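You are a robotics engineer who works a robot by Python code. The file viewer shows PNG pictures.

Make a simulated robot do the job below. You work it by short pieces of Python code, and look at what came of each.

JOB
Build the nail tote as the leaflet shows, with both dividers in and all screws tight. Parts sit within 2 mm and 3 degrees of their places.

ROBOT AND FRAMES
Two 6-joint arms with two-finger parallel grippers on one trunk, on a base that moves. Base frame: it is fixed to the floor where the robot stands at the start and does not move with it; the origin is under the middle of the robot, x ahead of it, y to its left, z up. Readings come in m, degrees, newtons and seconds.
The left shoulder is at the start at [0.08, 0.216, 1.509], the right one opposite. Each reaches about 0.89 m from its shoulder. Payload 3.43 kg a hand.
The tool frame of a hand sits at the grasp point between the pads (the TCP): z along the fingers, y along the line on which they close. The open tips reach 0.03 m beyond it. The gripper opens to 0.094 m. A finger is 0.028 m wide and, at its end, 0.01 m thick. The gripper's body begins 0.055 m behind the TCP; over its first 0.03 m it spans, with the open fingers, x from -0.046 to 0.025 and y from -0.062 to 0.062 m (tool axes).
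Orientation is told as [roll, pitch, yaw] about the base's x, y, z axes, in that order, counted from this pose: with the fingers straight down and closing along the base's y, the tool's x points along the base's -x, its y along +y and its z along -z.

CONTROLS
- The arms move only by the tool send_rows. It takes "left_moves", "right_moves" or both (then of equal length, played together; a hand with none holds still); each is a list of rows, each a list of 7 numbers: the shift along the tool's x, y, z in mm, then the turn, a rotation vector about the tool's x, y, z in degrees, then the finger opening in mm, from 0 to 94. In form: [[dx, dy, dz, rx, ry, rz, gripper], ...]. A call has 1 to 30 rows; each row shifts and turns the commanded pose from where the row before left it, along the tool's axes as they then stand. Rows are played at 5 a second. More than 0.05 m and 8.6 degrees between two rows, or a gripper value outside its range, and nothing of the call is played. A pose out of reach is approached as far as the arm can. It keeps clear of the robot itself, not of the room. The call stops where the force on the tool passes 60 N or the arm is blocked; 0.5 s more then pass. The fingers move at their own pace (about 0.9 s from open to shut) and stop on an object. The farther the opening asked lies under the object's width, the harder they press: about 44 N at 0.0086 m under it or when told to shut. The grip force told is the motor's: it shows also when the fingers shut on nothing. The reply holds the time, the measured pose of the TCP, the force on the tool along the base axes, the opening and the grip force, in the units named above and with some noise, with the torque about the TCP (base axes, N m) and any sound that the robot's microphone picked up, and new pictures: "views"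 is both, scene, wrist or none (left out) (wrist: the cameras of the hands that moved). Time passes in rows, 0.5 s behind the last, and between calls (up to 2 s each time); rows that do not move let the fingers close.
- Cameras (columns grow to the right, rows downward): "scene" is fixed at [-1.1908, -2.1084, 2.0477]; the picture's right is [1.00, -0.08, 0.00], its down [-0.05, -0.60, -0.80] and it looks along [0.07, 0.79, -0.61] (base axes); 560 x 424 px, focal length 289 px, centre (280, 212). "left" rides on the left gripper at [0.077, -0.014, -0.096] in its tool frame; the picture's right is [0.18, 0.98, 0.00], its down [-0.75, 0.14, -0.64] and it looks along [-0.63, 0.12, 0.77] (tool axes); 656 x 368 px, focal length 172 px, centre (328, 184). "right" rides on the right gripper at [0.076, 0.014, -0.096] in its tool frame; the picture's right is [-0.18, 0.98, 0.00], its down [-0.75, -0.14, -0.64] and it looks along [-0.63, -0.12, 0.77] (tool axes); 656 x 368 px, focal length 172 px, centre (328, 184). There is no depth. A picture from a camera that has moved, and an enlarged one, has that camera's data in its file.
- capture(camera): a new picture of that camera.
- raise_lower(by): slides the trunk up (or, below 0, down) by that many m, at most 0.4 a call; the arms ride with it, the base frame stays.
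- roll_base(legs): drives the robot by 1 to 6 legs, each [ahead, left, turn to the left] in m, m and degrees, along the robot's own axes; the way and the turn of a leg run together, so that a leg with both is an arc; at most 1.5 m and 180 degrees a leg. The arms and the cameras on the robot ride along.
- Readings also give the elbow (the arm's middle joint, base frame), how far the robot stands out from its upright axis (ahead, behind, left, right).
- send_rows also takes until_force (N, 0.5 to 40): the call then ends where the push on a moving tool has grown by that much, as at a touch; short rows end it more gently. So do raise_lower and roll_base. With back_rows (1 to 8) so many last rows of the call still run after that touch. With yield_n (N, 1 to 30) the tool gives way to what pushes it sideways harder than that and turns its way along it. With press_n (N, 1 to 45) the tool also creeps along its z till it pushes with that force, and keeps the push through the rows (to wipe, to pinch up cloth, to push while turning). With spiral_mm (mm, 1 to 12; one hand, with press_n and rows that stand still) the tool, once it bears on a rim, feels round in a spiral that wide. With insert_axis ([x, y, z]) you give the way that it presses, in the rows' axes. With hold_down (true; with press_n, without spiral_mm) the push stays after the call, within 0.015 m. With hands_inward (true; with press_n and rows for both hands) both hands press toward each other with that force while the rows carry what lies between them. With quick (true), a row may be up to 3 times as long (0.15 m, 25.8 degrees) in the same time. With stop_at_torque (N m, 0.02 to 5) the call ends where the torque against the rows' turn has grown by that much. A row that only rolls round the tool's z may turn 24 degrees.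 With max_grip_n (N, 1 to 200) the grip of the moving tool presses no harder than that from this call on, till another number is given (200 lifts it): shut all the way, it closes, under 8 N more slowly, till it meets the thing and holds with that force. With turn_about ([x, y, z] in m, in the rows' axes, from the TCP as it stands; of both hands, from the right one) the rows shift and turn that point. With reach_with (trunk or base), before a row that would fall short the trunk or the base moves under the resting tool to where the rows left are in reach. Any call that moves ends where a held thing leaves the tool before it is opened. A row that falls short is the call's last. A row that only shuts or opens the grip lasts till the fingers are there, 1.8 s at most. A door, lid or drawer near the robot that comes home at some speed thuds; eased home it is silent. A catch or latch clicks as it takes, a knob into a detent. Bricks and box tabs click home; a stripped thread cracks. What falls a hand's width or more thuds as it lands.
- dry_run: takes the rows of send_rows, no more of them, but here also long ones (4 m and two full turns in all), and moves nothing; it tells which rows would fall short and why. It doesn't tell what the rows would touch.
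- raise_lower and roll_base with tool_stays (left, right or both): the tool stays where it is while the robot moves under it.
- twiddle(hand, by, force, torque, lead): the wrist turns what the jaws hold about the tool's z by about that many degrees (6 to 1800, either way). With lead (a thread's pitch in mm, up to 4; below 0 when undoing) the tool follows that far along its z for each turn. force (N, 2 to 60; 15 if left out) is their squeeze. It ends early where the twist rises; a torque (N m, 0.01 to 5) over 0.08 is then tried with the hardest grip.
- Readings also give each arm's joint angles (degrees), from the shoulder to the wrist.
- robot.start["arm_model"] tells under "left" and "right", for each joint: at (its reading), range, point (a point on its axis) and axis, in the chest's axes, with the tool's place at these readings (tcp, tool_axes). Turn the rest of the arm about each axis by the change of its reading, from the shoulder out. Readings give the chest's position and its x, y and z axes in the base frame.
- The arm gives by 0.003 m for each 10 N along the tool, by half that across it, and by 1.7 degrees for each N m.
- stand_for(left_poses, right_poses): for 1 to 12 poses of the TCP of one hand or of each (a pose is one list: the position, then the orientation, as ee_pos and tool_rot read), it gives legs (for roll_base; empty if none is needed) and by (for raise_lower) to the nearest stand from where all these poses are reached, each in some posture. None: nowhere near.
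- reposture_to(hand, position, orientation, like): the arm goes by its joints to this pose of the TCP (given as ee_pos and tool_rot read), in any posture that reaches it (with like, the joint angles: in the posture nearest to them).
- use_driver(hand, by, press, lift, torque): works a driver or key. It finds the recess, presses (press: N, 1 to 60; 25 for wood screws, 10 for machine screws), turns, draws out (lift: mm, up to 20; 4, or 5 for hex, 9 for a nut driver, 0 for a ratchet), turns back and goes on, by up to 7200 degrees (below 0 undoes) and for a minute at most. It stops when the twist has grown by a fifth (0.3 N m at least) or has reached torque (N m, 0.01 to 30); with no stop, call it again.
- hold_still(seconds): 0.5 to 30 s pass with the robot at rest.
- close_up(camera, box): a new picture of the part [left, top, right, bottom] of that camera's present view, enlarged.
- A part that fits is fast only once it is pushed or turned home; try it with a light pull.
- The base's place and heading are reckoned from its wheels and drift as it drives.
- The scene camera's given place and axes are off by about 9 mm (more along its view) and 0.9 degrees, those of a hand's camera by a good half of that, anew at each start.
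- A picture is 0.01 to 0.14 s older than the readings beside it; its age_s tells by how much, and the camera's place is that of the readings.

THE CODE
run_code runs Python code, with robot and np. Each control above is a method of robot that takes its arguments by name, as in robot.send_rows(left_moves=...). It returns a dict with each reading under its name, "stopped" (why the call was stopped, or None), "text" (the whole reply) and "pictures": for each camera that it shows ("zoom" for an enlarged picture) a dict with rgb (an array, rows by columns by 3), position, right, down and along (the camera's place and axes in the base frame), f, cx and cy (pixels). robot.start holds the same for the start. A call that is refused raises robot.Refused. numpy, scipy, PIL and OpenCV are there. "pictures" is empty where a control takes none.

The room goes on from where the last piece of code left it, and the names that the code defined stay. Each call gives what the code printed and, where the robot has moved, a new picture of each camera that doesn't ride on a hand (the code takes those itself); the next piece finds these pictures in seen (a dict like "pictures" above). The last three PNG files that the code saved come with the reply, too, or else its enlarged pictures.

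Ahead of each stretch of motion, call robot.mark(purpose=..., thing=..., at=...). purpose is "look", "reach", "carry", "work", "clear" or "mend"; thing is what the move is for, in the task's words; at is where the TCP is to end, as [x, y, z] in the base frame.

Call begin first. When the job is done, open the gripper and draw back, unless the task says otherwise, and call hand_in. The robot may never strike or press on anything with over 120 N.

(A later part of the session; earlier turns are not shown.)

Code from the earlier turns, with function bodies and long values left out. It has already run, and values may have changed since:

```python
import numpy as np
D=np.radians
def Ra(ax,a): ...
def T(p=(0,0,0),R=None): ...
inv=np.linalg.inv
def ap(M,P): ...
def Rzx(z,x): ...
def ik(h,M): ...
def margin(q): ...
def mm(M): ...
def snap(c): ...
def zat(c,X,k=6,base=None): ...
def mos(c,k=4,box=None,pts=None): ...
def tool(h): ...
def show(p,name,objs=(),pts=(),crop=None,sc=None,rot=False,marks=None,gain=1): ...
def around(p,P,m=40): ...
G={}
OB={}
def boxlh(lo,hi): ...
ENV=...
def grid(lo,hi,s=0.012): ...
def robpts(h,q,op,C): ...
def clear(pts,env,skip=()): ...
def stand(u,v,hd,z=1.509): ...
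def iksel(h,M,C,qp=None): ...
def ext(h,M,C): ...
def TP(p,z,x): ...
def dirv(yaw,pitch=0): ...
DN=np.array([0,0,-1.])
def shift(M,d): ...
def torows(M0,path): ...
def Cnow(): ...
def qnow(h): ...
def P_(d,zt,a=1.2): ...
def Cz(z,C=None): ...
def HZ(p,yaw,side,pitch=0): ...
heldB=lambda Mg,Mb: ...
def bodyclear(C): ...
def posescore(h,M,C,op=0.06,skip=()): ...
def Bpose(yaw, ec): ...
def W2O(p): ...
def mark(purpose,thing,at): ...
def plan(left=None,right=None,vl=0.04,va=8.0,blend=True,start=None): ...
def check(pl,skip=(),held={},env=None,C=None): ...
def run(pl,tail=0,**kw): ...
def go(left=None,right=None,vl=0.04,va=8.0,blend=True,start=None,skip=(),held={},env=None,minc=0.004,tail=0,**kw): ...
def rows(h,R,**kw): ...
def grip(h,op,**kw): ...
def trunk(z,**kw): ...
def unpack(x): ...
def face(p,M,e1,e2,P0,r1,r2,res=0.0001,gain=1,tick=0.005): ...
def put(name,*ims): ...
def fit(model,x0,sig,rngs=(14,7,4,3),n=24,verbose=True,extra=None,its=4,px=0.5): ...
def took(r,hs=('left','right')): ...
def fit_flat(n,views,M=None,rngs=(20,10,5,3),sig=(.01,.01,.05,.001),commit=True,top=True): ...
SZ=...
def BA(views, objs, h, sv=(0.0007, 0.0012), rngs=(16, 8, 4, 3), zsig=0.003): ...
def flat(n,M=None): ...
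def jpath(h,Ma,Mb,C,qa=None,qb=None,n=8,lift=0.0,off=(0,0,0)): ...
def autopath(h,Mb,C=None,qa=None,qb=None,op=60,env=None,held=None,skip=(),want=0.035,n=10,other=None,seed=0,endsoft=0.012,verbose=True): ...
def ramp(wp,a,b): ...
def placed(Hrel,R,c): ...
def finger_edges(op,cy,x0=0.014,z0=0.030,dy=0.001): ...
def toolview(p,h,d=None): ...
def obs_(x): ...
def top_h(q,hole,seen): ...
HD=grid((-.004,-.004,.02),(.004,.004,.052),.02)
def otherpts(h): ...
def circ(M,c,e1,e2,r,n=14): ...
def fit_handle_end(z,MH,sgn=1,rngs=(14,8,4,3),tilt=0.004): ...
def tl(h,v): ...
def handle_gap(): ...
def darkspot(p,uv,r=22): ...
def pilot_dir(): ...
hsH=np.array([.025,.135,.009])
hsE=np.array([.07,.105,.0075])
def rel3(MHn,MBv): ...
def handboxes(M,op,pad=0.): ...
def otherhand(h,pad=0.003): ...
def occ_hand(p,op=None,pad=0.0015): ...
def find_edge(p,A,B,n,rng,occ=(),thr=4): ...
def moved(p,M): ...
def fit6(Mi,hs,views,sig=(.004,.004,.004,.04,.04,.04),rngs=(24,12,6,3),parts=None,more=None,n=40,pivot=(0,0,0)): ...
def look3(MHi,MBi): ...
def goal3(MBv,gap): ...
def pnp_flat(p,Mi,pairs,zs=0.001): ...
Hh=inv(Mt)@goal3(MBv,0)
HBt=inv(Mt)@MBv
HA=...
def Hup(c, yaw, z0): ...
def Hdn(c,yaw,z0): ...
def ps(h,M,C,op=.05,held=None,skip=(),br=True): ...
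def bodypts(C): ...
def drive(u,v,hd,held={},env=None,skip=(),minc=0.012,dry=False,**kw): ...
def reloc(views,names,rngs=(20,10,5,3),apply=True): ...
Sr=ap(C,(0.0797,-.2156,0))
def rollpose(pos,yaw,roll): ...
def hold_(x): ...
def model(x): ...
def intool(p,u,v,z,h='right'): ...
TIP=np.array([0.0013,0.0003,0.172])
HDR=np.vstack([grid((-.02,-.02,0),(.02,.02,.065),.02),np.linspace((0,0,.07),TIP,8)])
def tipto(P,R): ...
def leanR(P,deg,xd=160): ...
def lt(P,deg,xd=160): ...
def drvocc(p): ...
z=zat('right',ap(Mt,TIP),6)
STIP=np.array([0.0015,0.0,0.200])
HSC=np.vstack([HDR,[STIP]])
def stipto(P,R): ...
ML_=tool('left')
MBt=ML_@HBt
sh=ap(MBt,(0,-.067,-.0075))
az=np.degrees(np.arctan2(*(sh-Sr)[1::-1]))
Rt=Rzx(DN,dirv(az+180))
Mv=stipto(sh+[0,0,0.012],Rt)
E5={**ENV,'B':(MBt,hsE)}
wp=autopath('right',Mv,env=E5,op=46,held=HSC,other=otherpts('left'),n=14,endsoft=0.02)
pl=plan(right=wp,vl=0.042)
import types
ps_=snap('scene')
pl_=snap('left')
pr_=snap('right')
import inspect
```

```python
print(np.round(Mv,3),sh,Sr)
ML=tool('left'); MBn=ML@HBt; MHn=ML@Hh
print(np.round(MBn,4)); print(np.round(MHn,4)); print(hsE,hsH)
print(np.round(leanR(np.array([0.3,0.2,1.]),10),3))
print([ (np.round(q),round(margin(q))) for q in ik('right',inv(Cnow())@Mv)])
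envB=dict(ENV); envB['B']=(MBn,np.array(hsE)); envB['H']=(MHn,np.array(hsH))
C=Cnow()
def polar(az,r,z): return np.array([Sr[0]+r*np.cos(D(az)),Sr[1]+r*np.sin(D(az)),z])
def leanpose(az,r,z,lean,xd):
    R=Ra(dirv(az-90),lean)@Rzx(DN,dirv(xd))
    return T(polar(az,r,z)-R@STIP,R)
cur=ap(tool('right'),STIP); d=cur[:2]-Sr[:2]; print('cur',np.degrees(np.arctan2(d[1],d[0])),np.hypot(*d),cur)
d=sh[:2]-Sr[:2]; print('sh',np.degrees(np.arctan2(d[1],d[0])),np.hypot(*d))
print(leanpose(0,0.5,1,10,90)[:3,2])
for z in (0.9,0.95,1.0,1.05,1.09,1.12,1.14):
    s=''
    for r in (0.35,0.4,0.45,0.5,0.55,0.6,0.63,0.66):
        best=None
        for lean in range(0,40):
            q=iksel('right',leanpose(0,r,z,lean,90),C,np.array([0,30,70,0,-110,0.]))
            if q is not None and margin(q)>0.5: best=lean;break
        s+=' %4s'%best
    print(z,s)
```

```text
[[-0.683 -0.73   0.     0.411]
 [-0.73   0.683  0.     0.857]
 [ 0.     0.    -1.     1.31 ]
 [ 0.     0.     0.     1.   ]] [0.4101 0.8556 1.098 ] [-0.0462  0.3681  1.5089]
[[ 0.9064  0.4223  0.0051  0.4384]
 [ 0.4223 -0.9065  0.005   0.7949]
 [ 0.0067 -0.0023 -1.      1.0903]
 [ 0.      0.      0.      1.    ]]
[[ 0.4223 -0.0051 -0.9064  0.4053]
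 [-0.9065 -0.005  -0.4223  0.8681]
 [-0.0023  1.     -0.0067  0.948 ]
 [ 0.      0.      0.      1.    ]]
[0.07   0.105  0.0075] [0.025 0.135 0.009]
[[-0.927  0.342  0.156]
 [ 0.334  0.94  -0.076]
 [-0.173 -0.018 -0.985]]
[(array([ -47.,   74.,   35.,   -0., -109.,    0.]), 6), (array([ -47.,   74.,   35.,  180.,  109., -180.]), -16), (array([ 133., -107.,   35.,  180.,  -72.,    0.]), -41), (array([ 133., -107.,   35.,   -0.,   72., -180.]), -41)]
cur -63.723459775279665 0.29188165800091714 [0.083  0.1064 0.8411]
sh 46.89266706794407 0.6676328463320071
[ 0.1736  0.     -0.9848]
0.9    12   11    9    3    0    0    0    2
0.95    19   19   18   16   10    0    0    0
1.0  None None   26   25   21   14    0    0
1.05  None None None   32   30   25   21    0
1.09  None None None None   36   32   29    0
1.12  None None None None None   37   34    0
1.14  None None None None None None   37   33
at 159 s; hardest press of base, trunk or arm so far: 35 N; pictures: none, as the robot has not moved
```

```python
def zmax(r,C=None,mg=0.8,tip=STIP):
    C=Cnow() if C is None else C; lo,hi=0.7,1.3
    for _ in range(14):
        z=(lo+hi)/2; R=Rzx(DN,dirv(180)); q=iksel('right',T(polar(0,r,z)-R@tip,R),C,np.array([0,30,70,0,-110,0.]))
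        if q is not None and margin(q)>mg: lo=z
        else: hi=z
    return lo
print([(r,round(zmax(r),3)) for r in (0.29,0.33,0.37,0.4,0.45,0.5,0.55,0.58,0.6,0.62,0.64,0.65,0.66,0.67)])
W=[(-60,0.36,0.855),(-50,0.43,0.885),(-35,0.475,0.91),(-18,0.50,0.925),(-5,0.545,0.96),(6,0.595,1.01),(15,0.628,1.055),(22,0.652,1.10),(27,0.662,1.12),(36,0.667,1.122),(44,0.6676,1.118)]
wp=[]
for az,r,z in W:
    q6_=22*(47-az)/(47+64)
    wp.append(leanpose(az,r,z,0,az+180-q6_*1.0))
Mv=T(sh+[0,0,0.012]-Mv[:3,:3]@STIP,Mv[:3,:3]); wp.append(Mv)
print(np.degrees(np.arctan2(*tool('right')[1::-1,0])))
pl=plan(right=wp,vl=0.04); S=check(pl,held={'right':HSC},env=envB,skip=[('held','rack')])
for i,(q,(M,o)) in enumerate(zip(S['right']['qs'],pl[1]['right'])):
    pts=robpts('right',q,0.046,C); pts['held']=(ap(M,HSC),0.)
    print(i,np.round(q),np.round(ap(M,STIP),3),clear(pts,envB))
```

```text
[(0.29, 0.835), (0.33, 0.835), (0.37, 0.841), (0.4, 0.848), (0.45, 0.866), (0.5, 0.893), (0.55, 0.932), (0.58, 0.963), (0.6, 0.989), (0.62, 1.021), (0.64, 1.063), (0.65, 1.091), (0.66, 1.131), (0.67, 1.225)]
94.23666246494945
right 32 rows; margin -4.8 (9, array([  27.,   25.,   94.,   -0., -120.,   15.])) max step 6 ext 0.671 clear (0.0119, ('body', 'wall'), 23) end q [ -47.   74.   35.   -0. -109.    0.]
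   arms apart (0.067, ('fing', 'held'), 31)
0 [  62.   -4.  121.   -0. -116.   22.] [0.097 0.093 0.845] (0.0, ('held', 'rack'))
1 [  60.    1.  116.   -0. -117.   22.] [0.125 0.068 0.853] (0.034, ('held', 'rack'))
2 [  57.    7.  111.   -0. -118.   21.] [0.157 0.052 0.862] (0.0623, ('held', 'b1'))
3 [  53.   11.  107.   -0. -119.   21.] [0.194 0.045 0.874] (0.0737, ('held', 'b1'))
4 [  49.   15.  104.   -0. -119.   20.] [0.23  0.044 0.884] (0.0843, ('held', 'b1'))
5 [  45.   18.  101.   -0. -119.   19.] [0.265 0.056 0.893] (0.0927, ('held', 'b1'))
6 [  40.   20.   99.   -0. -120.   18.] [0.299 0.073 0.9  ] (0.1002, ('held', 'b1'))
7 [  36.   23.   97.   -0. -120.   17.] [0.332 0.092 0.907] (0.1074, ('held', 'b1'))
8 [  32.   24.   95.   -0. -120.   16.] [0.359 0.118 0.913] (0.1069, ('held', 'holder'))
9 [  27.   25.   94.   -0. -120.   15.] [0.382 0.149 0.917] (0.0842, ('held', 'blue'))
10 [  22.   27.   93.   -0. -120.   14.] [0.405 0.181 0.921] (0.0691, ('held', 'blue'))
11 [  18.   29.   91.   -0. -119.   13.] [0.427 0.212 0.926] (0.0476, ('held', 'blue'))
12 [  14.   31.   89.   -0. -120.   13.] [0.448 0.244 0.935] (0.0483, ('held', 'blue'))
13 [  10.   33.   86.   -0. -120.   12.] [0.468 0.276 0.945] (0.0728, ('held', 'blue'))
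14 [   6.   36.   83.   -0. -119.   11.] [0.488 0.307 0.956] (0.0803, ('body', 'wall'))
15 [   3.   40.   80.   -0. -119.   10.] [0.505 0.34  0.969] (0.0666, ('body', 'wall'))
16 [  -0.   43.   76.   -0. -119.   10.] [0.52  0.373 0.984] (0.0554, ('body', 'wall'))
17 [  -4.   46.   72.   -0. -119.    9.] [0.535 0.406 0.999] (0.0446, ('body', 'wall'))
18 [  -7.   50.   68.   -0. -118.    8.] [0.546 0.44  1.014] (0.0348, ('wrist', 'wall'))
19 [ -10.   53.   65.   -0. -118.    8.] [0.552 0.475 1.03 ] (0.0284, ('wrist', 'wall'))
20 [ -13.   57.   60.   -0. -117.    7.] [0.557 0.51  1.046] (0.0206, ('body', 'wall'))
21 [ -16.   60.   56.   -0. -116.    6.] [0.56  0.545 1.063] (0.0147, ('body', 'wall'))
22 [ -19.   64.   52.   -0. -116.    6.] [0.559 0.579 1.082] (0.0121, ('body', 'wall'))
23 [ -22.   68.   47.   -0. -115.    5.] [0.556 0.614 1.099] (0.0119, ('body', 'wall'))
24 [ -25.   71.   42.   -0. -113.    4.] [0.549 0.649 1.113] (0.0169, ('body', 'wall'))
25 [ -28.   73.   40.   -0. -113.    4.] [0.535 0.684 1.12 ] (0.0281, ('body', 'wall'))
26 [ -32.   74.   39.   -0. -112.    3.] [0.516 0.718 1.121] (0.0232, ('held', 'B'))
27 [ -35.   74.   37.   -0. -111.    2.] [0.497 0.752 1.122] (0.0236, ('held', 'B'))
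28 [ -39.   75.   36.   -0. -111.    2.] [0.474 0.783 1.121] (0.0228, ('held', 'B'))
29 [ -42.   75.   36.   -0. -111.    1.] [0.449 0.813 1.119] (0.0211, ('held', 'B'))
30 [ -45.   75.   35.   -0. -110.    0.] [0.423 0.842 1.114] (0.0162, ('held', 'B'))
31 [ -47.   74.   35.   -0. -109.    0.] [0.41  0.856 1.11 ] (0.012, ('held', 'B'))
at 159 s; hardest press of base, trunk or arm so far: 35 N; pictures: none, as the robot has not moved
```

```python
W=[(-58,0.37,0.842),(-48,0.44,0.862),(-33,0.48,0.881),(-17,0.505,0.896),(-3,0.545,0.927),(8,0.59,0.975),(15,0.62,1.02),(20,0.642,1.066),(24,0.654,1.103),(28,0.663,1.122),(36,0.667,1.122),(44,0.6676,1.118)]
wp=[leanpose(az,r,z,0,az+180-22*(47-az)/111) for az,r,z in W]+[Mv]
pl=plan(right=wp,vl=0.042); S=check(pl,held={'right':HSC},env=envB,skip=[('held','rack')])
print([clear({'h':(ap(M,HSC),0.)},envB)[0] for M,o in pl[1]['right']])
if S['right'] and S['right']['margin']>-0.4 and S['right']['clear'][0]>0.01:
    mark('carry','first screw',Mv); r=run(pl)
    p=snap('right'); z=zat('right',sh,6,p); show(z,'a.png',pts=[sh,ap(tool('right'),STIP)]); show(p,'b.png',objs=[envB['B']])
```

```text
right 31 rows; margin -0.4 (0, array([  62.,   -5.,  120.,   -0., -115.,   22.])) max step 6 ext 0.671 clear (0.012, ('held', 'B'), 30) end q [ -47.   74.   35.   -0. -109.    0.]
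   arms apart (0.067, ('fing', 'held'), 30)
[-0.001, 0.0374, 0.0458, 0.0533, 0.0609, 0.0675, 0.0735, 0.0793, 0.0837, 0.0541, 0.038, 0.0318, 0.0436, 0.0749, 0.1099, 0.0981, 0.0866, 0.076, 0.0664, 0.0589, 0.0535, 0.0507, 0.0512, 0.0563, 0.0482, 0.0245, 0.0239, 0.0229, 0.0212, 0.0163, 0.012]
at 159 s; hardest press of base, trunk or arm so far: 35 N; pictures: none, as the robot has not moved
```

```python
mark('carry','first screw',Mv); r=run(pl)
p=snap('right'); z=zat('right',sh,6,p); show(z,'a.png',pts=[sh,ap(tool('right'),STIP)]); show(p,'b.png',objs=[envB['B']])
```

```text
t 162.6 stopped: None | chest z 1.5073
   right tcp [ 510.2  371.9 1140.2] F [-0.4 -0.2 -2.8] Tq [ 0.04 -0.01  0.04] w 46.2 g 43.7 q [  -0.   38.   76.   -0. -114.   10.]
t 166.1 stopped: None | chest z 1.5073
   right tcp [ 411.3  857.9 1308. ] F [ 0.4 -0.2 -3.3] Tq [ 0.    0.   -0.01] w 46.2 g 43.7 q [ -47.   75.   34.   -0. -109.    0.]
at 166 s; hardest press of base, trunk or arm so far: 35 N; pictures: scene, a.png, b.png
```

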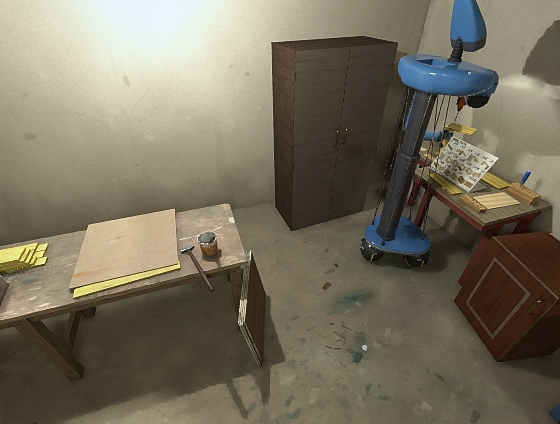

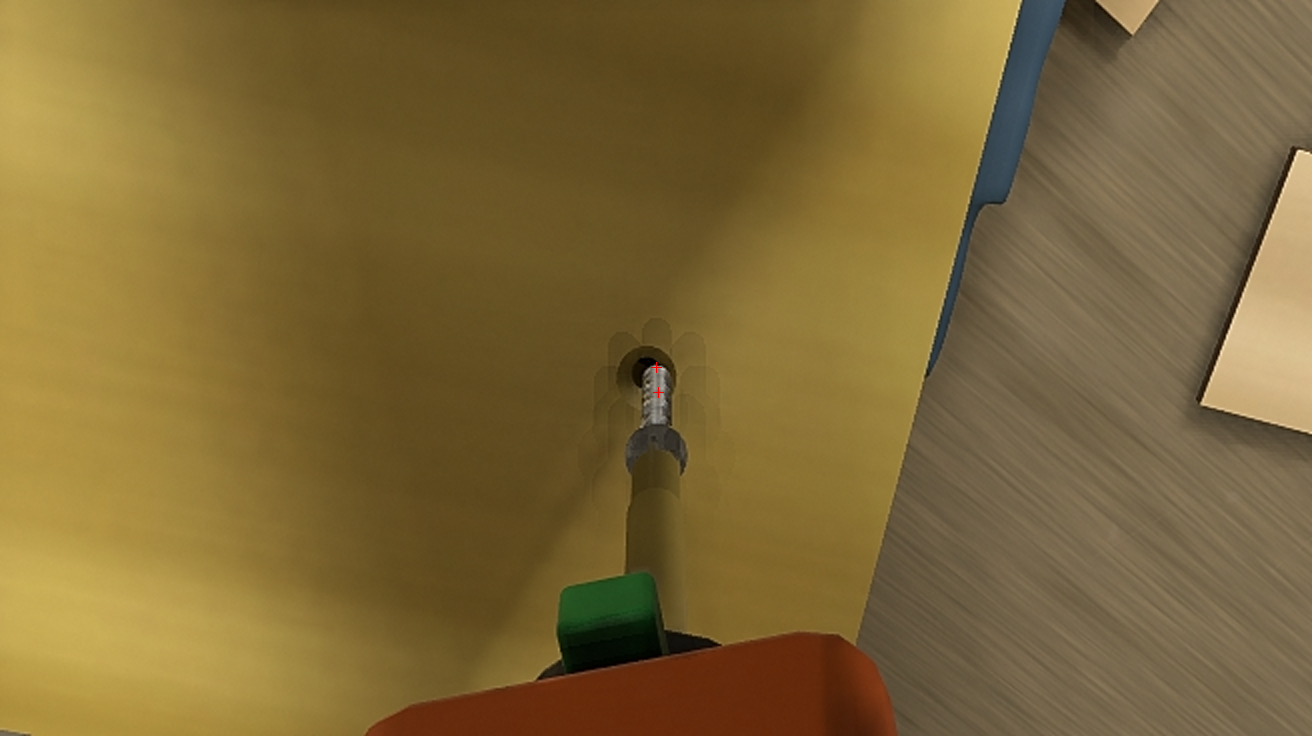

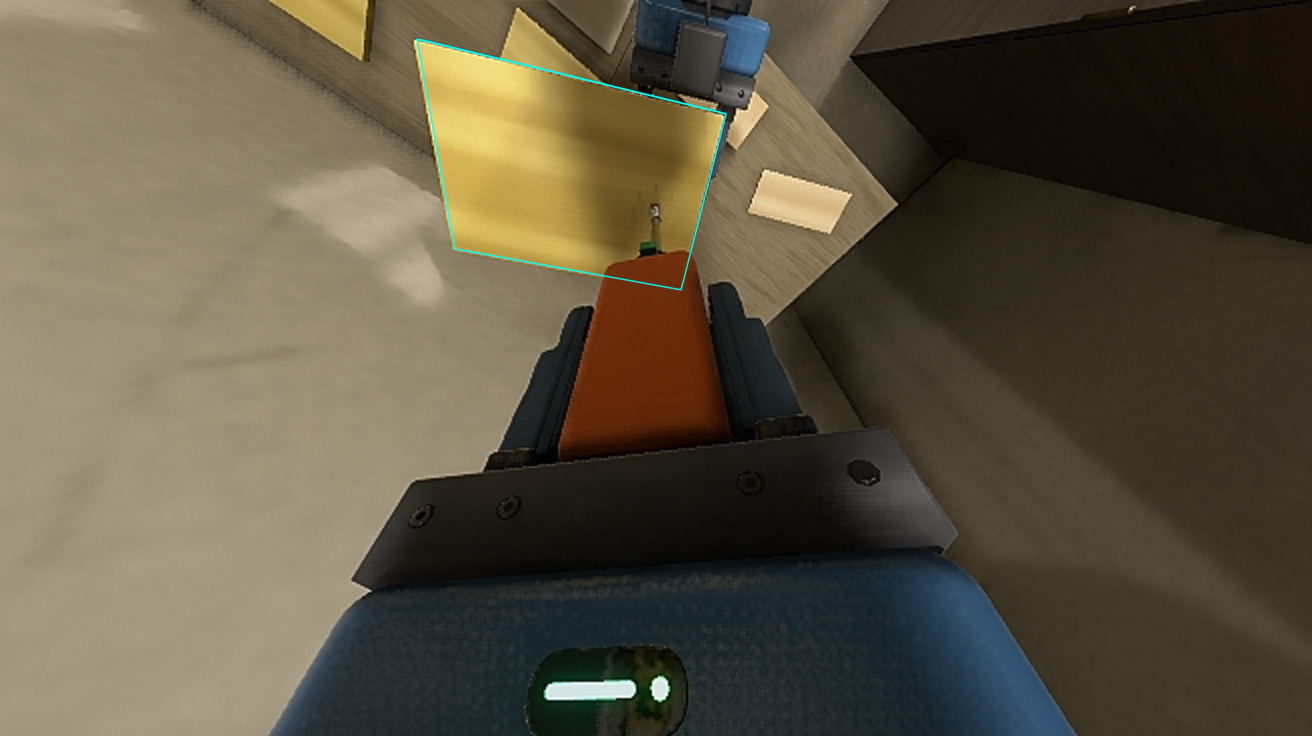

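```python
Mt=G['WO']@z['toolO']
zt=ap(inv(Mt),sh)[2]; print('B top in tool z',zt)
print('hole in tool',intool(z,646/2,372.5/2,zt))
print('screw head',intool(z,656.5/2,454/2,0.171),'tip',intool(z,656.5/2,379/2,0.199))
show(z,'a.png',crop=(290,150,365,260),sc=8,gain=1.6)
pm=mos('right',4,box=(190,0,380,160))
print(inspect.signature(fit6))
```

```text
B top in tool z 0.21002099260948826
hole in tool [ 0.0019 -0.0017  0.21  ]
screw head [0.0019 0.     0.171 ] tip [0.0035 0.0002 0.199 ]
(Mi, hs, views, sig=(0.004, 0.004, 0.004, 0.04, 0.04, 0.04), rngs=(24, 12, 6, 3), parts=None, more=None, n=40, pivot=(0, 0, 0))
at 166 s; hardest press of base, trunk or arm so far: 35 N; pictures: a.png
```

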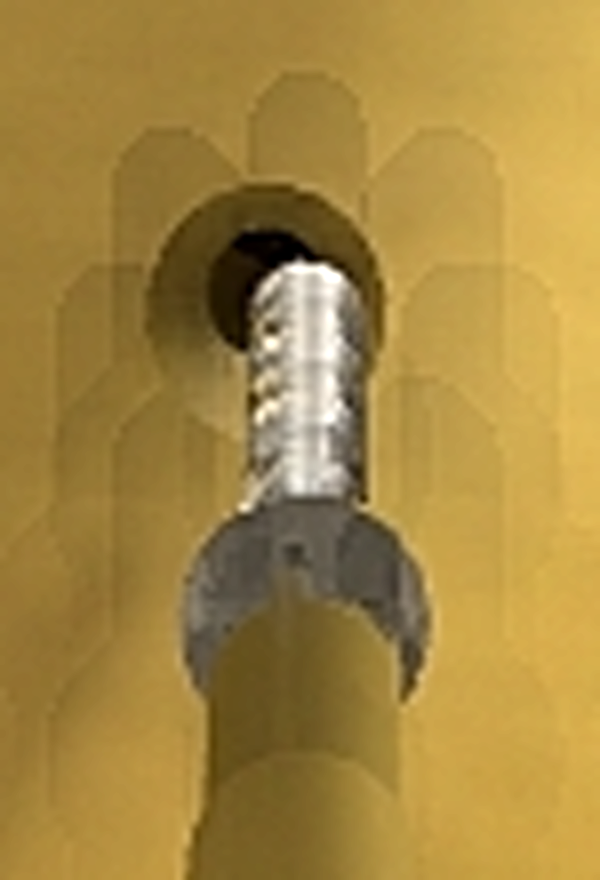

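```python
mark('work','first screw',shift(tool('right'),[0,0,-0.04]))
rows('right',[[-0.5,-1.8,1,0,0,0,0]])
r=took(robot.use_driver(hand='right',by=3600,press=25,lift=15))
p=snap('right'); z=zat('right',sh,6,p); show(z,'a.png',pts=[sh,ap(tool('right'),TIP)]); show(p,'b.png',objs=[envB['B']])
```

```text
t 166.8 stopped: None | chest z 1.5073
   right tcp [ 413.3  856.  1307.5] F [-0.2  1.  -3.6] Tq [ 0.01  0.02 -0.02] w 46.2 g 43.6 q [ -47.   74.   34.   -0. -109.    0.]
t 197.1 stopped: the driver has come to a stand: the screw is home, or wants a harder push | chest z 1.5073
   left tcp [ 385.   857.8 1031.1] F [ 0.4 -0.4  2.3] Tq [ 0.21 -0.43 -0.01] w 49.4 g 43.0 q [ -6. -15.  96. -89. -31.  94.]
   right tcp [ 410.8  855.8 1270.6] F [ 0.9 -0.1 -3.9] Tq [-0.02 -0.12  0.02] w 46.2 g 43.8 q [ -47.   69.   39.   -0. -107.   -1.]
   > turned: 0.0
at 197 s; hardest press of base, trunk or arm so far: 35 N; pictures: scene, a.png, b.png
```

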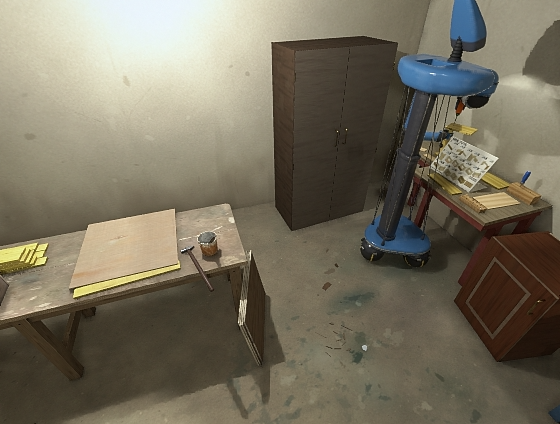

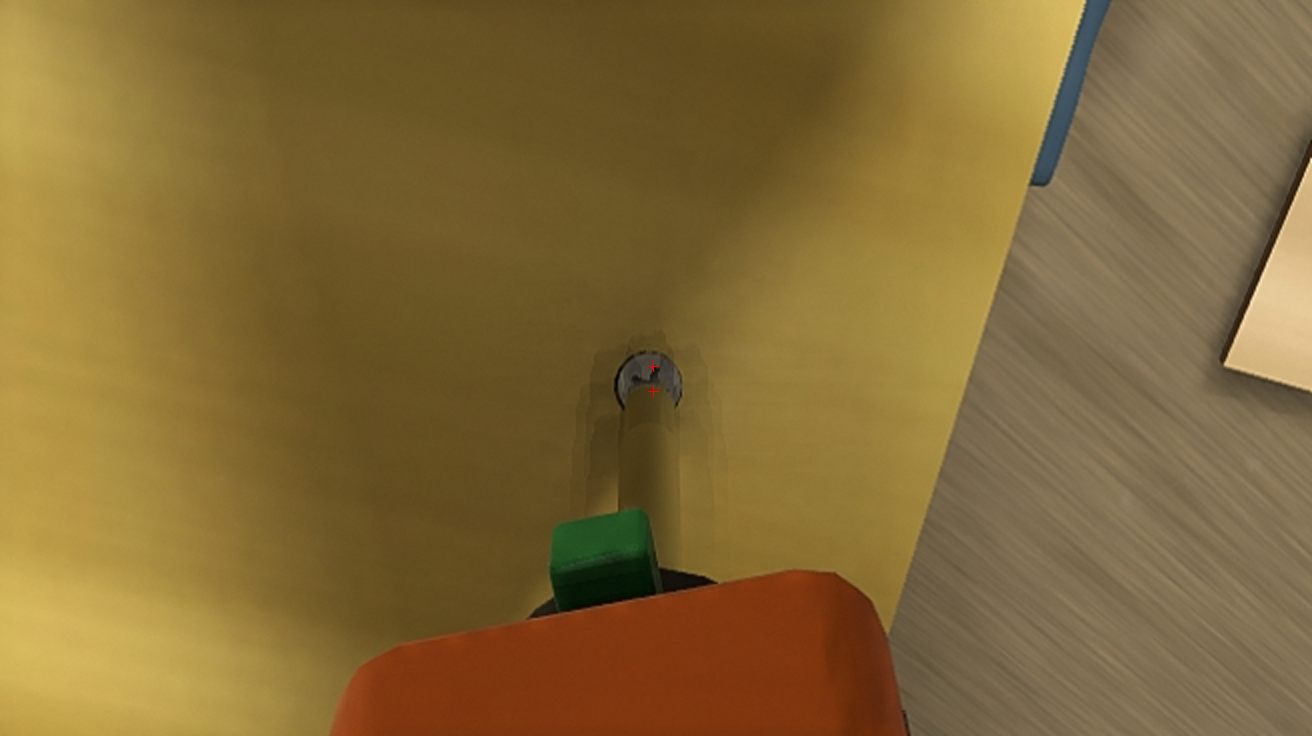

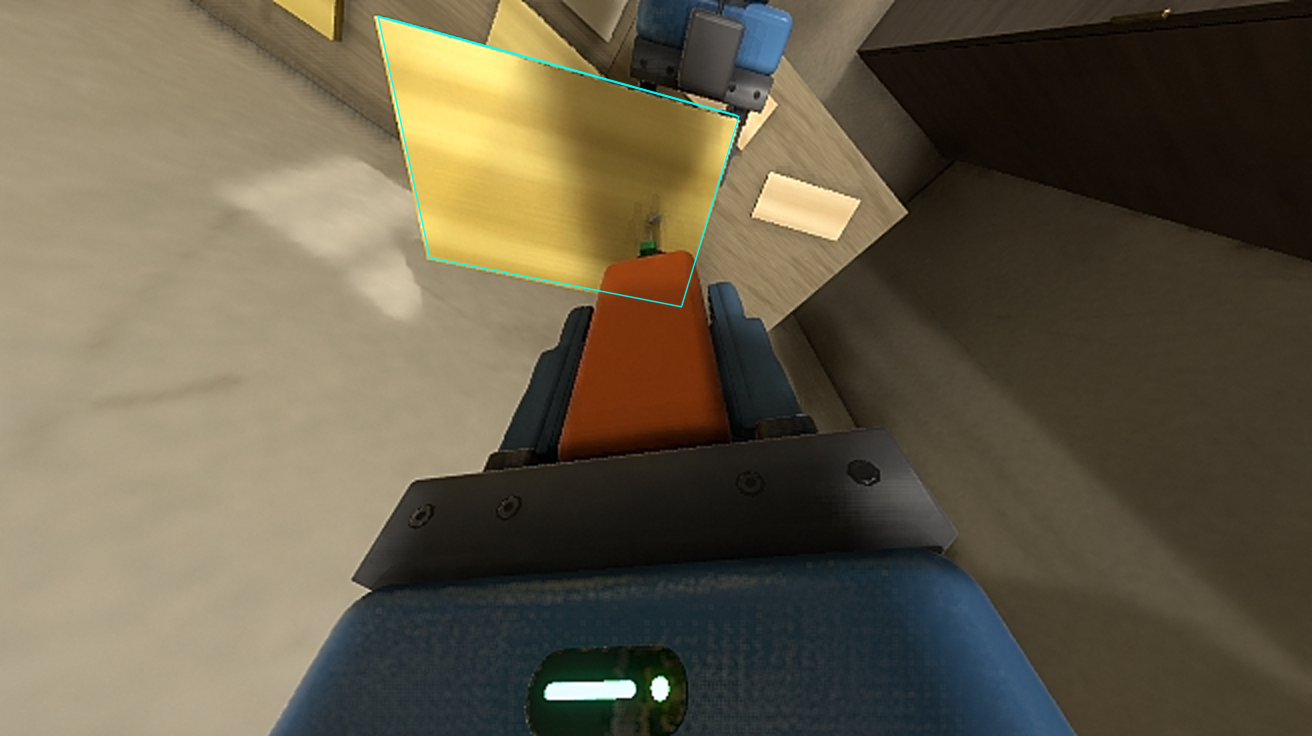

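```python
show(z,'a.png',crop=(295,160,355,220),sc=12,gain=1.8)
print(G['last']['text'])
```

```text
t: 197.1
left_ee_pos: [0.5015, 0.1535, 1.0318]
left_tool_rot: [0.1, -81.6, 37.2]
left_force: [0.5, -0.3, 2.3]
left_wrist_torque: [0.3, -0.37, -0.01]
left_grip_width: 0.0494
left_grip_force: 43.0
left_joint angles: [-6.3, -14.8, 0.0, 95.7, -88.8, -30.8, 93.6]
left_elbow: [0.0379, -0.0017, 1.1462]
right_ee_pos: [0.5277, 0.158, 1.2688]
right_tool_rot: [-0.2, -1.0, 60.4]
right_force: [0.9, 0.1, -3.9]
right_wrist_torque: [0.01, -0.12, 0.02]
right_grip_width: 0.0462
right_grip_force: 43.8
right_joint angles: [-46.7, 69.1, 0.0, 38.7, -0.2, -106.7, -1.3]
right_elbow: [0.3648, -0.1153, 1.4131]
trunk travel left (down, up): [-0.839, 0.001]
robot x, y, heading: [0.0632, -0.2232, 12.0]
stands out: [0.591, 0.367, 0.349, 0.359]
chest position: [0.0609, -0.2241, 1.5073]
chest axes: [[0.9763, 0.2166, -0.0001], [-0.2166, 0.9763, -0.0001], [0.0001, 0.0001, 1.0]]
hardest press of base, trunk or arm so far: 35 N
stops so far: 1
turned: 0.0
stopped: the driver has come to a stand: the screw is home, or wants a harder push
at 197 s; hardest press of base, trunk or arm so far: 35 N; pictures: a.png
```

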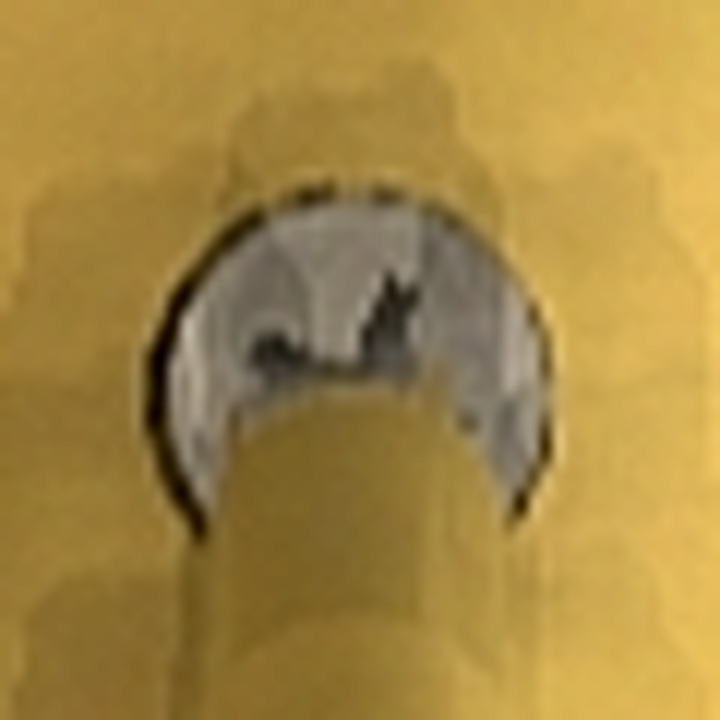

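```python
print(np.round(G['drv_grip'],4),G['holehole'])
for n in ('div1','div2','side2','side1','bottom','endA','holder','rack'):
    M,hs=OB[n]; print(n,np.round(M[:3,3]*1000,1),'yaw %.1f'%np.degrees(np.arctan2(M[1,0],M[0,0])),np.round(np.array(hs)*2000,1))
print(np.round(Hdn((0.425,0.82),-20,0.815),3)); print(mm(Hh),mm(HBt),HA.shape)
C=Cnow()
for yaw in (0,-10,-20,-30):
  for zt in (1.46,1.44,1.42):
    Ml=Hdn((0.425,0.82),yaw,0.815)@inv(Hh); Cc=Cz(zt,C)
    print(yaw,zt,np.round(Ml[:3,3],3),'ext %.3f'%ext('left',Ml,Cc),[(np.round(q).tolist(),clear(robpts('left',q,0.05,Cc),ENV)) for q in ik('left',inv(Cc)@Ml) if margin(q)>0])
```

```text
[[-0.9997  0.0207  0.0087  0.4928]
 [ 0.0207  0.9998 -0.0048  0.1025]
 [-0.0088 -0.0046 -1.      0.9761]
 [ 0.      0.      0.      1.    ]] [-0.0002 -0.042   0.0348]
div1 [ 335.5 1080.4  803. ] yaw 22.4 [ 64. 149.   6.]
div2 [309.1 874.  803. ] yaw -0.2 [ 64. 149.   6.]
side2 [434.5 780.5 807.5] yaw -0.5 [ 90. 300.  15.]
side1 [ 85.2 474.5 807.6] yaw -5.6 [ 90.1 300.1  15.2]
bottom [281.1 168.8 802.9] yaw -4.8 [279.  148.9   5.9]
endA [483.6 380.  807.7] yaw 2.2 [140. 210.  15.]
holder [494.1 145.7 834.7] yaw -1.5 [ 70.1 190.1  69.5]
rack [ 64.9 181.8 815.5] yaw -0.1 [ 60.1 180.2  31. ]
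[[ 0.342  0.    -0.94   0.425]
 [ 0.94   0.     0.342  0.82 ]
 [ 0.    -1.     0.     0.965]
 [ 0.     0.     0.     1.   ]]
[  77.42   -0.12   35.17 -122.74  122.9    -9.35] [-63.58 -79.95  13.85 117.27  -0.   136.43] (100, 3)
0 1.46 [0.402 0.82  0.883] ext 0.656 []
0 1.44 [0.402 0.82  0.883] ext 0.638 []
0 1.42 [0.402 0.82  0.883] ext 0.619 []
-10 1.46 [0.402 0.824 0.883] ext 0.660 [([13.0, 3.0, 43.0, 152.0, -57.0, 20.0], (0.0142, ('neck', 'b2'))), ([13.0, 3.0, 43.0, -28.0, 57.0, -160.0], (0.0142, ('neck', 'b2')))]
-10 1.44 [0.402 0.824 0.883] ext 0.642 [([13.0, -1.0, 53.0, 150.0, -51.0, 23.0], (0.0142, ('neck', 'b2'))), ([13.0, -1.0, 53.0, -30.0, 51.0, -157.0], (0.0142, ('neck', 'b2')))]
-10 1.42 [0.402 0.824 0.883] ext 0.623 [([13.0, -4.0, 61.0, 148.0, -47.0, 27.0], (0.0142, ('neck', 'b2'))), ([13.0, -4.0, 61.0, -32.0, 47.0, -153.0], (0.0142, ('neck', 'b2')))]
-20 1.46 [0.403 0.828 0.883] ext 0.668 [([20.0, 7.0, 37.0, 135.0, -65.0, 30.0], (0.0095, ('wrist', 'b2'))), ([20.0, 7.0, 37.0, -45.0, 65.0, -150.0], (0.0095, ('wrist', 'b2')))]
-20 1.44 [0.403 0.828 0.883] ext 0.650 [([20.0, 3.0, 49.0, 132.0, -60.0, 36.0], (0.0095, ('wrist', 'b2'))), ([20.0, 3.0, 49.0, -48.0, 60.0, -144.0], (0.0095, ('wrist', 'b2')))]
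-20 1.42 [0.403 0.828 0.883] ext 0.632 [([20.0, -1.0, 57.0, 130.0, -57.0, 40.0], (0.0095, ('wrist', 'b2'))), ([20.0, -1.0, 57.0, -50.0, 57.0, -140.0], (0.0095, ('wrist', 'b2')))]
-30 1.46 [0.405 0.832 0.883] ext 0.681 [([26.0, 16.0, 23.0, 123.0, -76.0, 32.0], (0.0037, ('wrist', 'b2'))), ([26.0, 16.0, 23.0, -57.0, 76.0, -148.0], (0.0037, ('wrist', 'b2')))]
-30 1.44 [0.405 0.832 0.883] ext 0.663 [([26.0, 9.0, 41.0, 120.0, -71.0, 41.0], (0.0037, ('wrist', 'b2'))), ([26.0, 9.0, 41.0, -60.0, 71.0, -139.0], (0.0037, ('wrist', 'b2')))]
-30 1.42 [0.405 0.832 0.883] ext 0.646 [([26.0, 5.0, 51.0, 118.0, -68.0, 47.0], (0.0037, ('wrist', 'b2'))), ([26.0, 5.0, 51.0, -62.0, 68.0, -133.0], (0.0037, ('wrist', 'b2')))]
at 197 s; hardest press of base, trunk or arm so far: 35 N; pictures: none, as the robot has not moved
```

```python
MHf=Hdn((0.428,0.822),-20,0.815); Mlf=MHf@inv(Hh); Mla=shift(Mlf,[0,0,0.095])
envF=dict(ENV); envF['side2']=(OB['side2'][0],np.array(OB['side2'][1])); envF['leaffoot']=boxlh((0.2,0.32,0.8),(0.365,0.74,0.82))
M1=shift(tool('left'),[0,0,0.035]); qa=iksel('left',M1,C,qnow('left'))
for qb in [q for q in ik('left',inv(C)@Mla) if margin(q)>0]:
    print(np.round(qa),np.round(qb))
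    wp=autopath('left',Mla,qa=qa,qb=qb,env=envF,held=HA,op=50,n=14,want=0.04)
    pl=plan(left=[M1]+wp); S=check(pl,held={'left':HA},env=envF,skip=[('held','side2')])
    for (M,o),q in list(zip(pl[1]['left'],S['left']['qs']))[::3]:
        P=ap(M,HA); print('   ',np.round(M[:3,3],2),'z',np.round(M[:3,2],2),'hdl',np.round((M@Hh)[:3,1],2),np.round(q),np.round(P.min(0),2),np.round(P.max(0),2))
    if qb[4]<0: wpN=wp
    else: wpP=wp
```

```text
[ -6. -16. 103. -78. -31.  81.] [ 21.  -1.  60. 129. -56.  42.]
autopath cost 0.641 [ 16.   2.  27.   0. -15.   8.  -6.   3.  -0.  -2.  -8.  -3.] ends 0.031 0.068
left 26 rows; margin 34.9 (9, array([ 11.,  -7., 112., -12., -59.,  72.])) max step 11 ext 0.627 clear (0.0323, ('cam', 'leaf'), 0) end q [ 21.  -1.  60. 129. -56.  42.]
   arms apart (0.0366, ('held', 'fing'), 23)
    [0.39 0.86 1.05] z [ 0.9   0.42 -0.15] hdl [-0. -0.  1.] [ -6. -16. 100. -83. -31.  87.] [0.33 0.67 0.83] [0.55 0.92 1.12]
    [0.39 0.9  1.07] z [ 0.79  0.55 -0.28] hdl [-0.03  0.27  0.96] [ -2. -13. 107. -60. -42.  78.] [0.33 0.75 0.86] [0.57 0.99 1.19]
    [0.39 0.93 1.07] z [ 0.68  0.53 -0.51] hdl [-0.08  0.59  0.8 ] [  3.  -9. 110. -37. -53.  75.] [0.33 0.79 0.87] [0.58 1.04 1.22]
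    [0.39 0.93 1.05] z [ 0.67  0.32 -0.67] hdl [-0.12  0.85  0.51] [ 11.  -7. 112. -12. -59.  72.] [0.33 0.74 0.91] [0.58 1.03 1.23]
    [0.4  0.92 1.05] z [ 0.72  0.05 -0.69] hdl [-0.16  0.98  0.12] [ 20.  -6. 111.  13. -60.  70.] [0.34 0.71 0.97] [0.58 1.01 1.22]
    [0.4  0.91 1.04] z [ 0.81 -0.17 -0.55] hdl [-0.17  0.94 -0.28] [ 27.  -6. 106.  39. -57.  68.] [0.34 0.69 0.95] [0.57 1.03 1.2 ]
    [0.4  0.9  1.04] z [ 0.89 -0.31 -0.34] hdl [-0.15  0.76 -0.63] [ 31.  -6.  97.  64. -54.  64.] [0.34 0.71 0.94] [0.56 1.07 1.19]
    [0.41 0.88 1.02] z [ 0.92 -0.38 -0.1 ] hdl [-0.08  0.45 -0.89] [ 30.  -5.  84.  91. -52.  57.] [0.35 0.75 0.93] [0.56 1.08 1.22]
    [0.41 0.84 0.99] z [ 0.93 -0.36  0.12] hdl [-0.01  0.07 -1.  ] [ 23.  -2.  64. 123. -55.  45.] [0.35 0.78 0.91] [0.56 1.03 1.2 ]
[ -6. -16. 103. -78. -31.  81.] [  21.   -1.   60.  -51.   56. -138.]
autopath cost 0.624 [  8. -10.  22.  -2. -13.  11.  -7.   2.  -3.  -6. -12.  -3.] ends 0.031 0.068
left 26 rows; margin 34.2 (25, array([  21.,   -1.,   60.,  -51.,   56., -138.])) max step 24 ext 0.627 clear (0.0319, ('cam', 'leaf'), 0) end q [  21.   -1.   60.  -51.   56. -138.]
   arms apart (0.0258, ('held', 'fing'), 23)
    [0.38 0.86 1.05] z [ 0.9   0.42 -0.15] hdl [-0. -0.  1.] [ -6. -16. 100. -83. -31.  87.] [0.33 0.67 0.83] [0.55 0.92 1.12]
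    [0.38 0.87 1.07] z [ 0.87  0.47 -0.13] hdl [ 0.14 -0.32  0.94] [ -5. -16. 104. -80. -33.  62.] [0.33 0.68 0.86] [0.55 0.98 1.15]
    [0.37 0.9  1.08] z [ 0.86  0.5  -0.12] hdl [ 0.3  -0.63  0.72] [ -2. -17. 105. -80. -32.  38.] [0.31 0.71 0.9 ] [0.53 1.06 1.14]
    [0.37 0.91 1.07] z [ 0.89  0.43 -0.13] hdl [ 0.31 -0.86  0.4 ] [  6. -18. 105. -75. -20.  10.] [0.32 0.77 0.92] [0.49 1.12 1.13]
    [0.37 0.92 1.07] z [ 0.96  0.26 -0.08] hdl [ 0.11 -0.99  0.07] [ 17. -18. 103. -56.   2. -31.] [0.32 0.83 0.88] [0.48 1.14 1.1 ]
    [0.37 0.91 1.07] z [1.   0.08 0.05] hdl [-0.06 -0.96 -0.29] [ 24. -16.  96. -57.  24. -51.] [0.32 0.84 0.87] [0.47 1.13 1.15]
    [0.38 0.9  1.05] z [ 0.99 -0.06  0.15] hdl [-0.11 -0.77 -0.63] [ 27. -13.  86. -53.  39. -78.] [0.32 0.81 0.86] [0.49 1.08 1.21]
    [0.39 0.87 1.02] z [ 0.97 -0.19  0.18] hdl [-0.08 -0.45 -0.89] [  25.   -8.   75.  -51.   49. -106.] [0.33 0.8  0.87] [0.52 1.02 1.23]
    [0.4  0.84 0.98] z [ 0.94 -0.32  0.16] hdl [-0.02 -0.07 -1.  ] [  21.   -2.   62.  -51.   55. -133.] [0.35 0.78 0.9 ] [0.55 1.02 1.2 ]
at 197 s; hardest press of base, trunk or arm so far: 35 N; pictures: none, as the robot has not moved
```

```python
HDRV=np.vstack([grid((-.02,-.023,-.02),(.022,.023,.10),0.02),np.linspace((0.001,0,0.1),TIP,8)])
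def tippose(az,r,z,xd): 
    R=Rzx(DN,dirv(xd)); return T(polar(az,r,z)-R@TIP,R)
wp1=[shift(tool('right'),[0,0,0.022]),tippose(38,0.662,1.128,220),tippose(28,0.657,1.125,210)]
wp2=[tippose(20,0.634,1.076,203),tippose(10,0.604,1.02,196),tippose(0,0.592,1.003,190),tippose(-10,0.606,1.022,185),tippose(-19,0.616,1.036,181),tippose(-25,0.608,1.02,179)]
Mdrv=T(G['drv_grip'][:3,3],Rzx(DN,G['drv_grip'][:3,0])); 
hole=ap(OB['holder'][0],G['holehole']); Mdrv=T([hole[0],hole[1],0]-Mdrv[:3,:3]@TIP*[1,1,0]+[0,0,0.976],Mdrv[:3,:3])
wp2+=[shift(Mdrv,[0,0,0.165]),shift(Mdrv,[0,0,0.095+0.012])]
pl=plan(right=wp1+wp2); S=check(pl,held={'right':HDRV},env=envB,skip=[('held','B')])
print([clear({'h':(ap(M,HDRV),0.)},envB)[0] for M,o in pl[1]['right']])
mark('carry','electric driver',Mdrv)
go(right=wp1,held={'right':HDRV},env=envB)
p=snap('right'); z=zat('right',sh,6,p); show(z,'a.png',crop=around(z,[sh],40),sc=9,gain=1.5); show(p,'b.png',objs=[envB['B']])
```

```text
right 25 rows; margin 0.2 (9, array([ -17.,   57.,   58.,    0., -115.,   -4.])) max step 6 ext 0.665 clear (0.0161, ('body', 'wall'), 8) end q [ 26.  45.  53.   0. -98. -25.]
   arms apart (0.0707, ('fing', 'held'), 0)
[0.0151, 0.0254, 0.0282, 0.0294, 0.0288, 0.0348, 0.0612, 0.0599, 0.0555, 0.0544, 0.0553, 0.0563, 0.0577, 0.0595, 0.0606, 0.06, 0.0588, 0.0612, 0.0461, 0.0421, 0.0441, 0.0566, 0.0591, 0.0424, 0.039]
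right 8 rows; margin 2.1 (6, array([ -29.,   69.,   44.,    0., -113.,   -2.])) max step 3 ext 0.665 clear (0.014, ('held', 'B'), 0) end q [ -28.   69.   43.    0. -113.   -2.]
   arms apart (0.0696, ('fing', 'held'), 0)
t 199.1 stopped: None | chest z 1.5073
   right tcp [ 534.2  675.5 1296.8] F [-0.4  0.4 -2.6] Tq [-0.05  0.   -0.01] w 46.2 g 43.8 q [ -28.   69.   44.    0. -113.   -2.]
at 199 s; hardest press of base, trunk or arm so far: 35 N; pictures: scene, a.png, b.png
```

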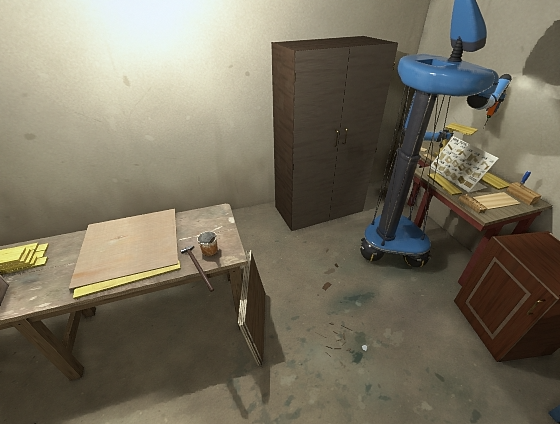

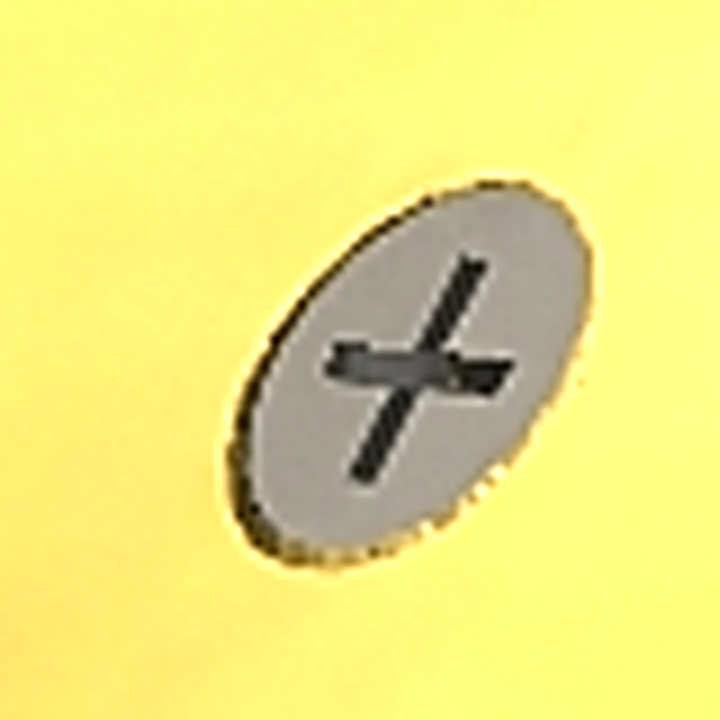

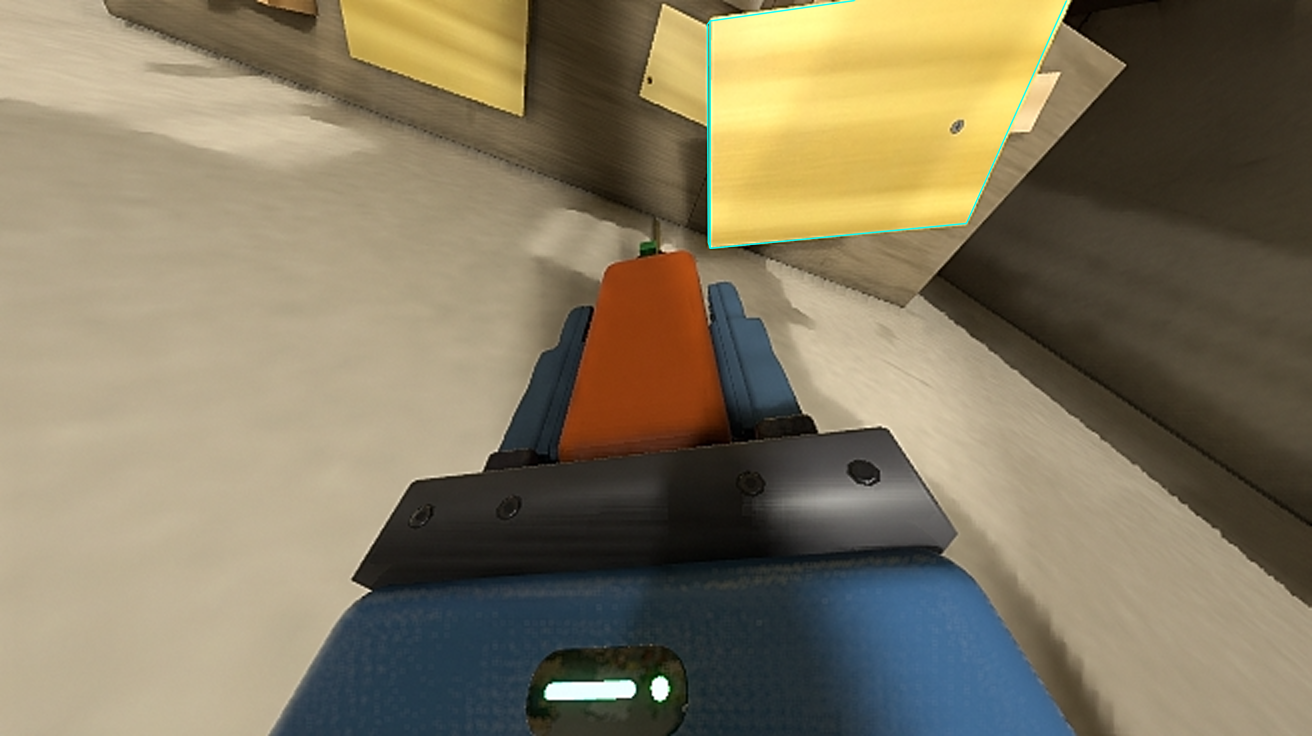

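```python
wl=[M1]+wpN
pl=plan(left=wl,right=wp2); S=check(pl,held={'left':HA,'right':HDRV},env=envF,skip=[('held','side2')])
ok=all(s and s['margin']>-0.3 and s['clear'][0]>0.01 for s in S.values())
if ok:
    mark('carry','handle with first end panel; electric driver',Mla); run(pl)
    p=snap('right'); hole3=np.r_[hole[:2],0.8695]; z=zat('right',hole3,6,p); show(z,'a.png',pts=[hole3,ap(tool('right'),TIP)]); show(snap('left'),'b.png',objs=[(tool('left')@Hh,hsH),(tool('left')@HBt,hsE),'side2'])
```

```text
left 26 rows; margin 35.0 (9, array([ 11.,  -7., 112., -12., -59.,  72.])) max step 11 ext 0.627 clear (0.0324, ('body', 'leaf'), 0) end q [ 21.  -1.  60. 129. -56.  42.]
right 26 rows; margin 0.2 (5, array([ -16.,   55.,   60.,    0., -115.,   -4.])) max step 4 ext 0.655 clear (0.0157, ('body', 'wall'), 4) end q [ 26.  45.  53.   0. -98. -25.]
   arms apart (0.0565, ('held', 'held'), 0)
t 205.5 stopped: None | chest z 1.5072
   left tcp [408.7 829.2 976.7] F [-0.2  0.3 -2.9] Tq [-0.12  0.1  -0.02] w 49.4 g 43.7 q [ 20.  -1.  59. 129. -56.  42.]
   right tcp [ 495.7  104.6 1086.4] F [ 0.2  0.6 -2.7] Tq [ 0.01 -0.02 -0.03] w 46.2 g 43.7 q [ 26.  45.  54.  -0. -99. -25.]
at 206 s; hardest press of base, trunk or arm so far: 35 N; pictures: scene, a.png, b.png
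```

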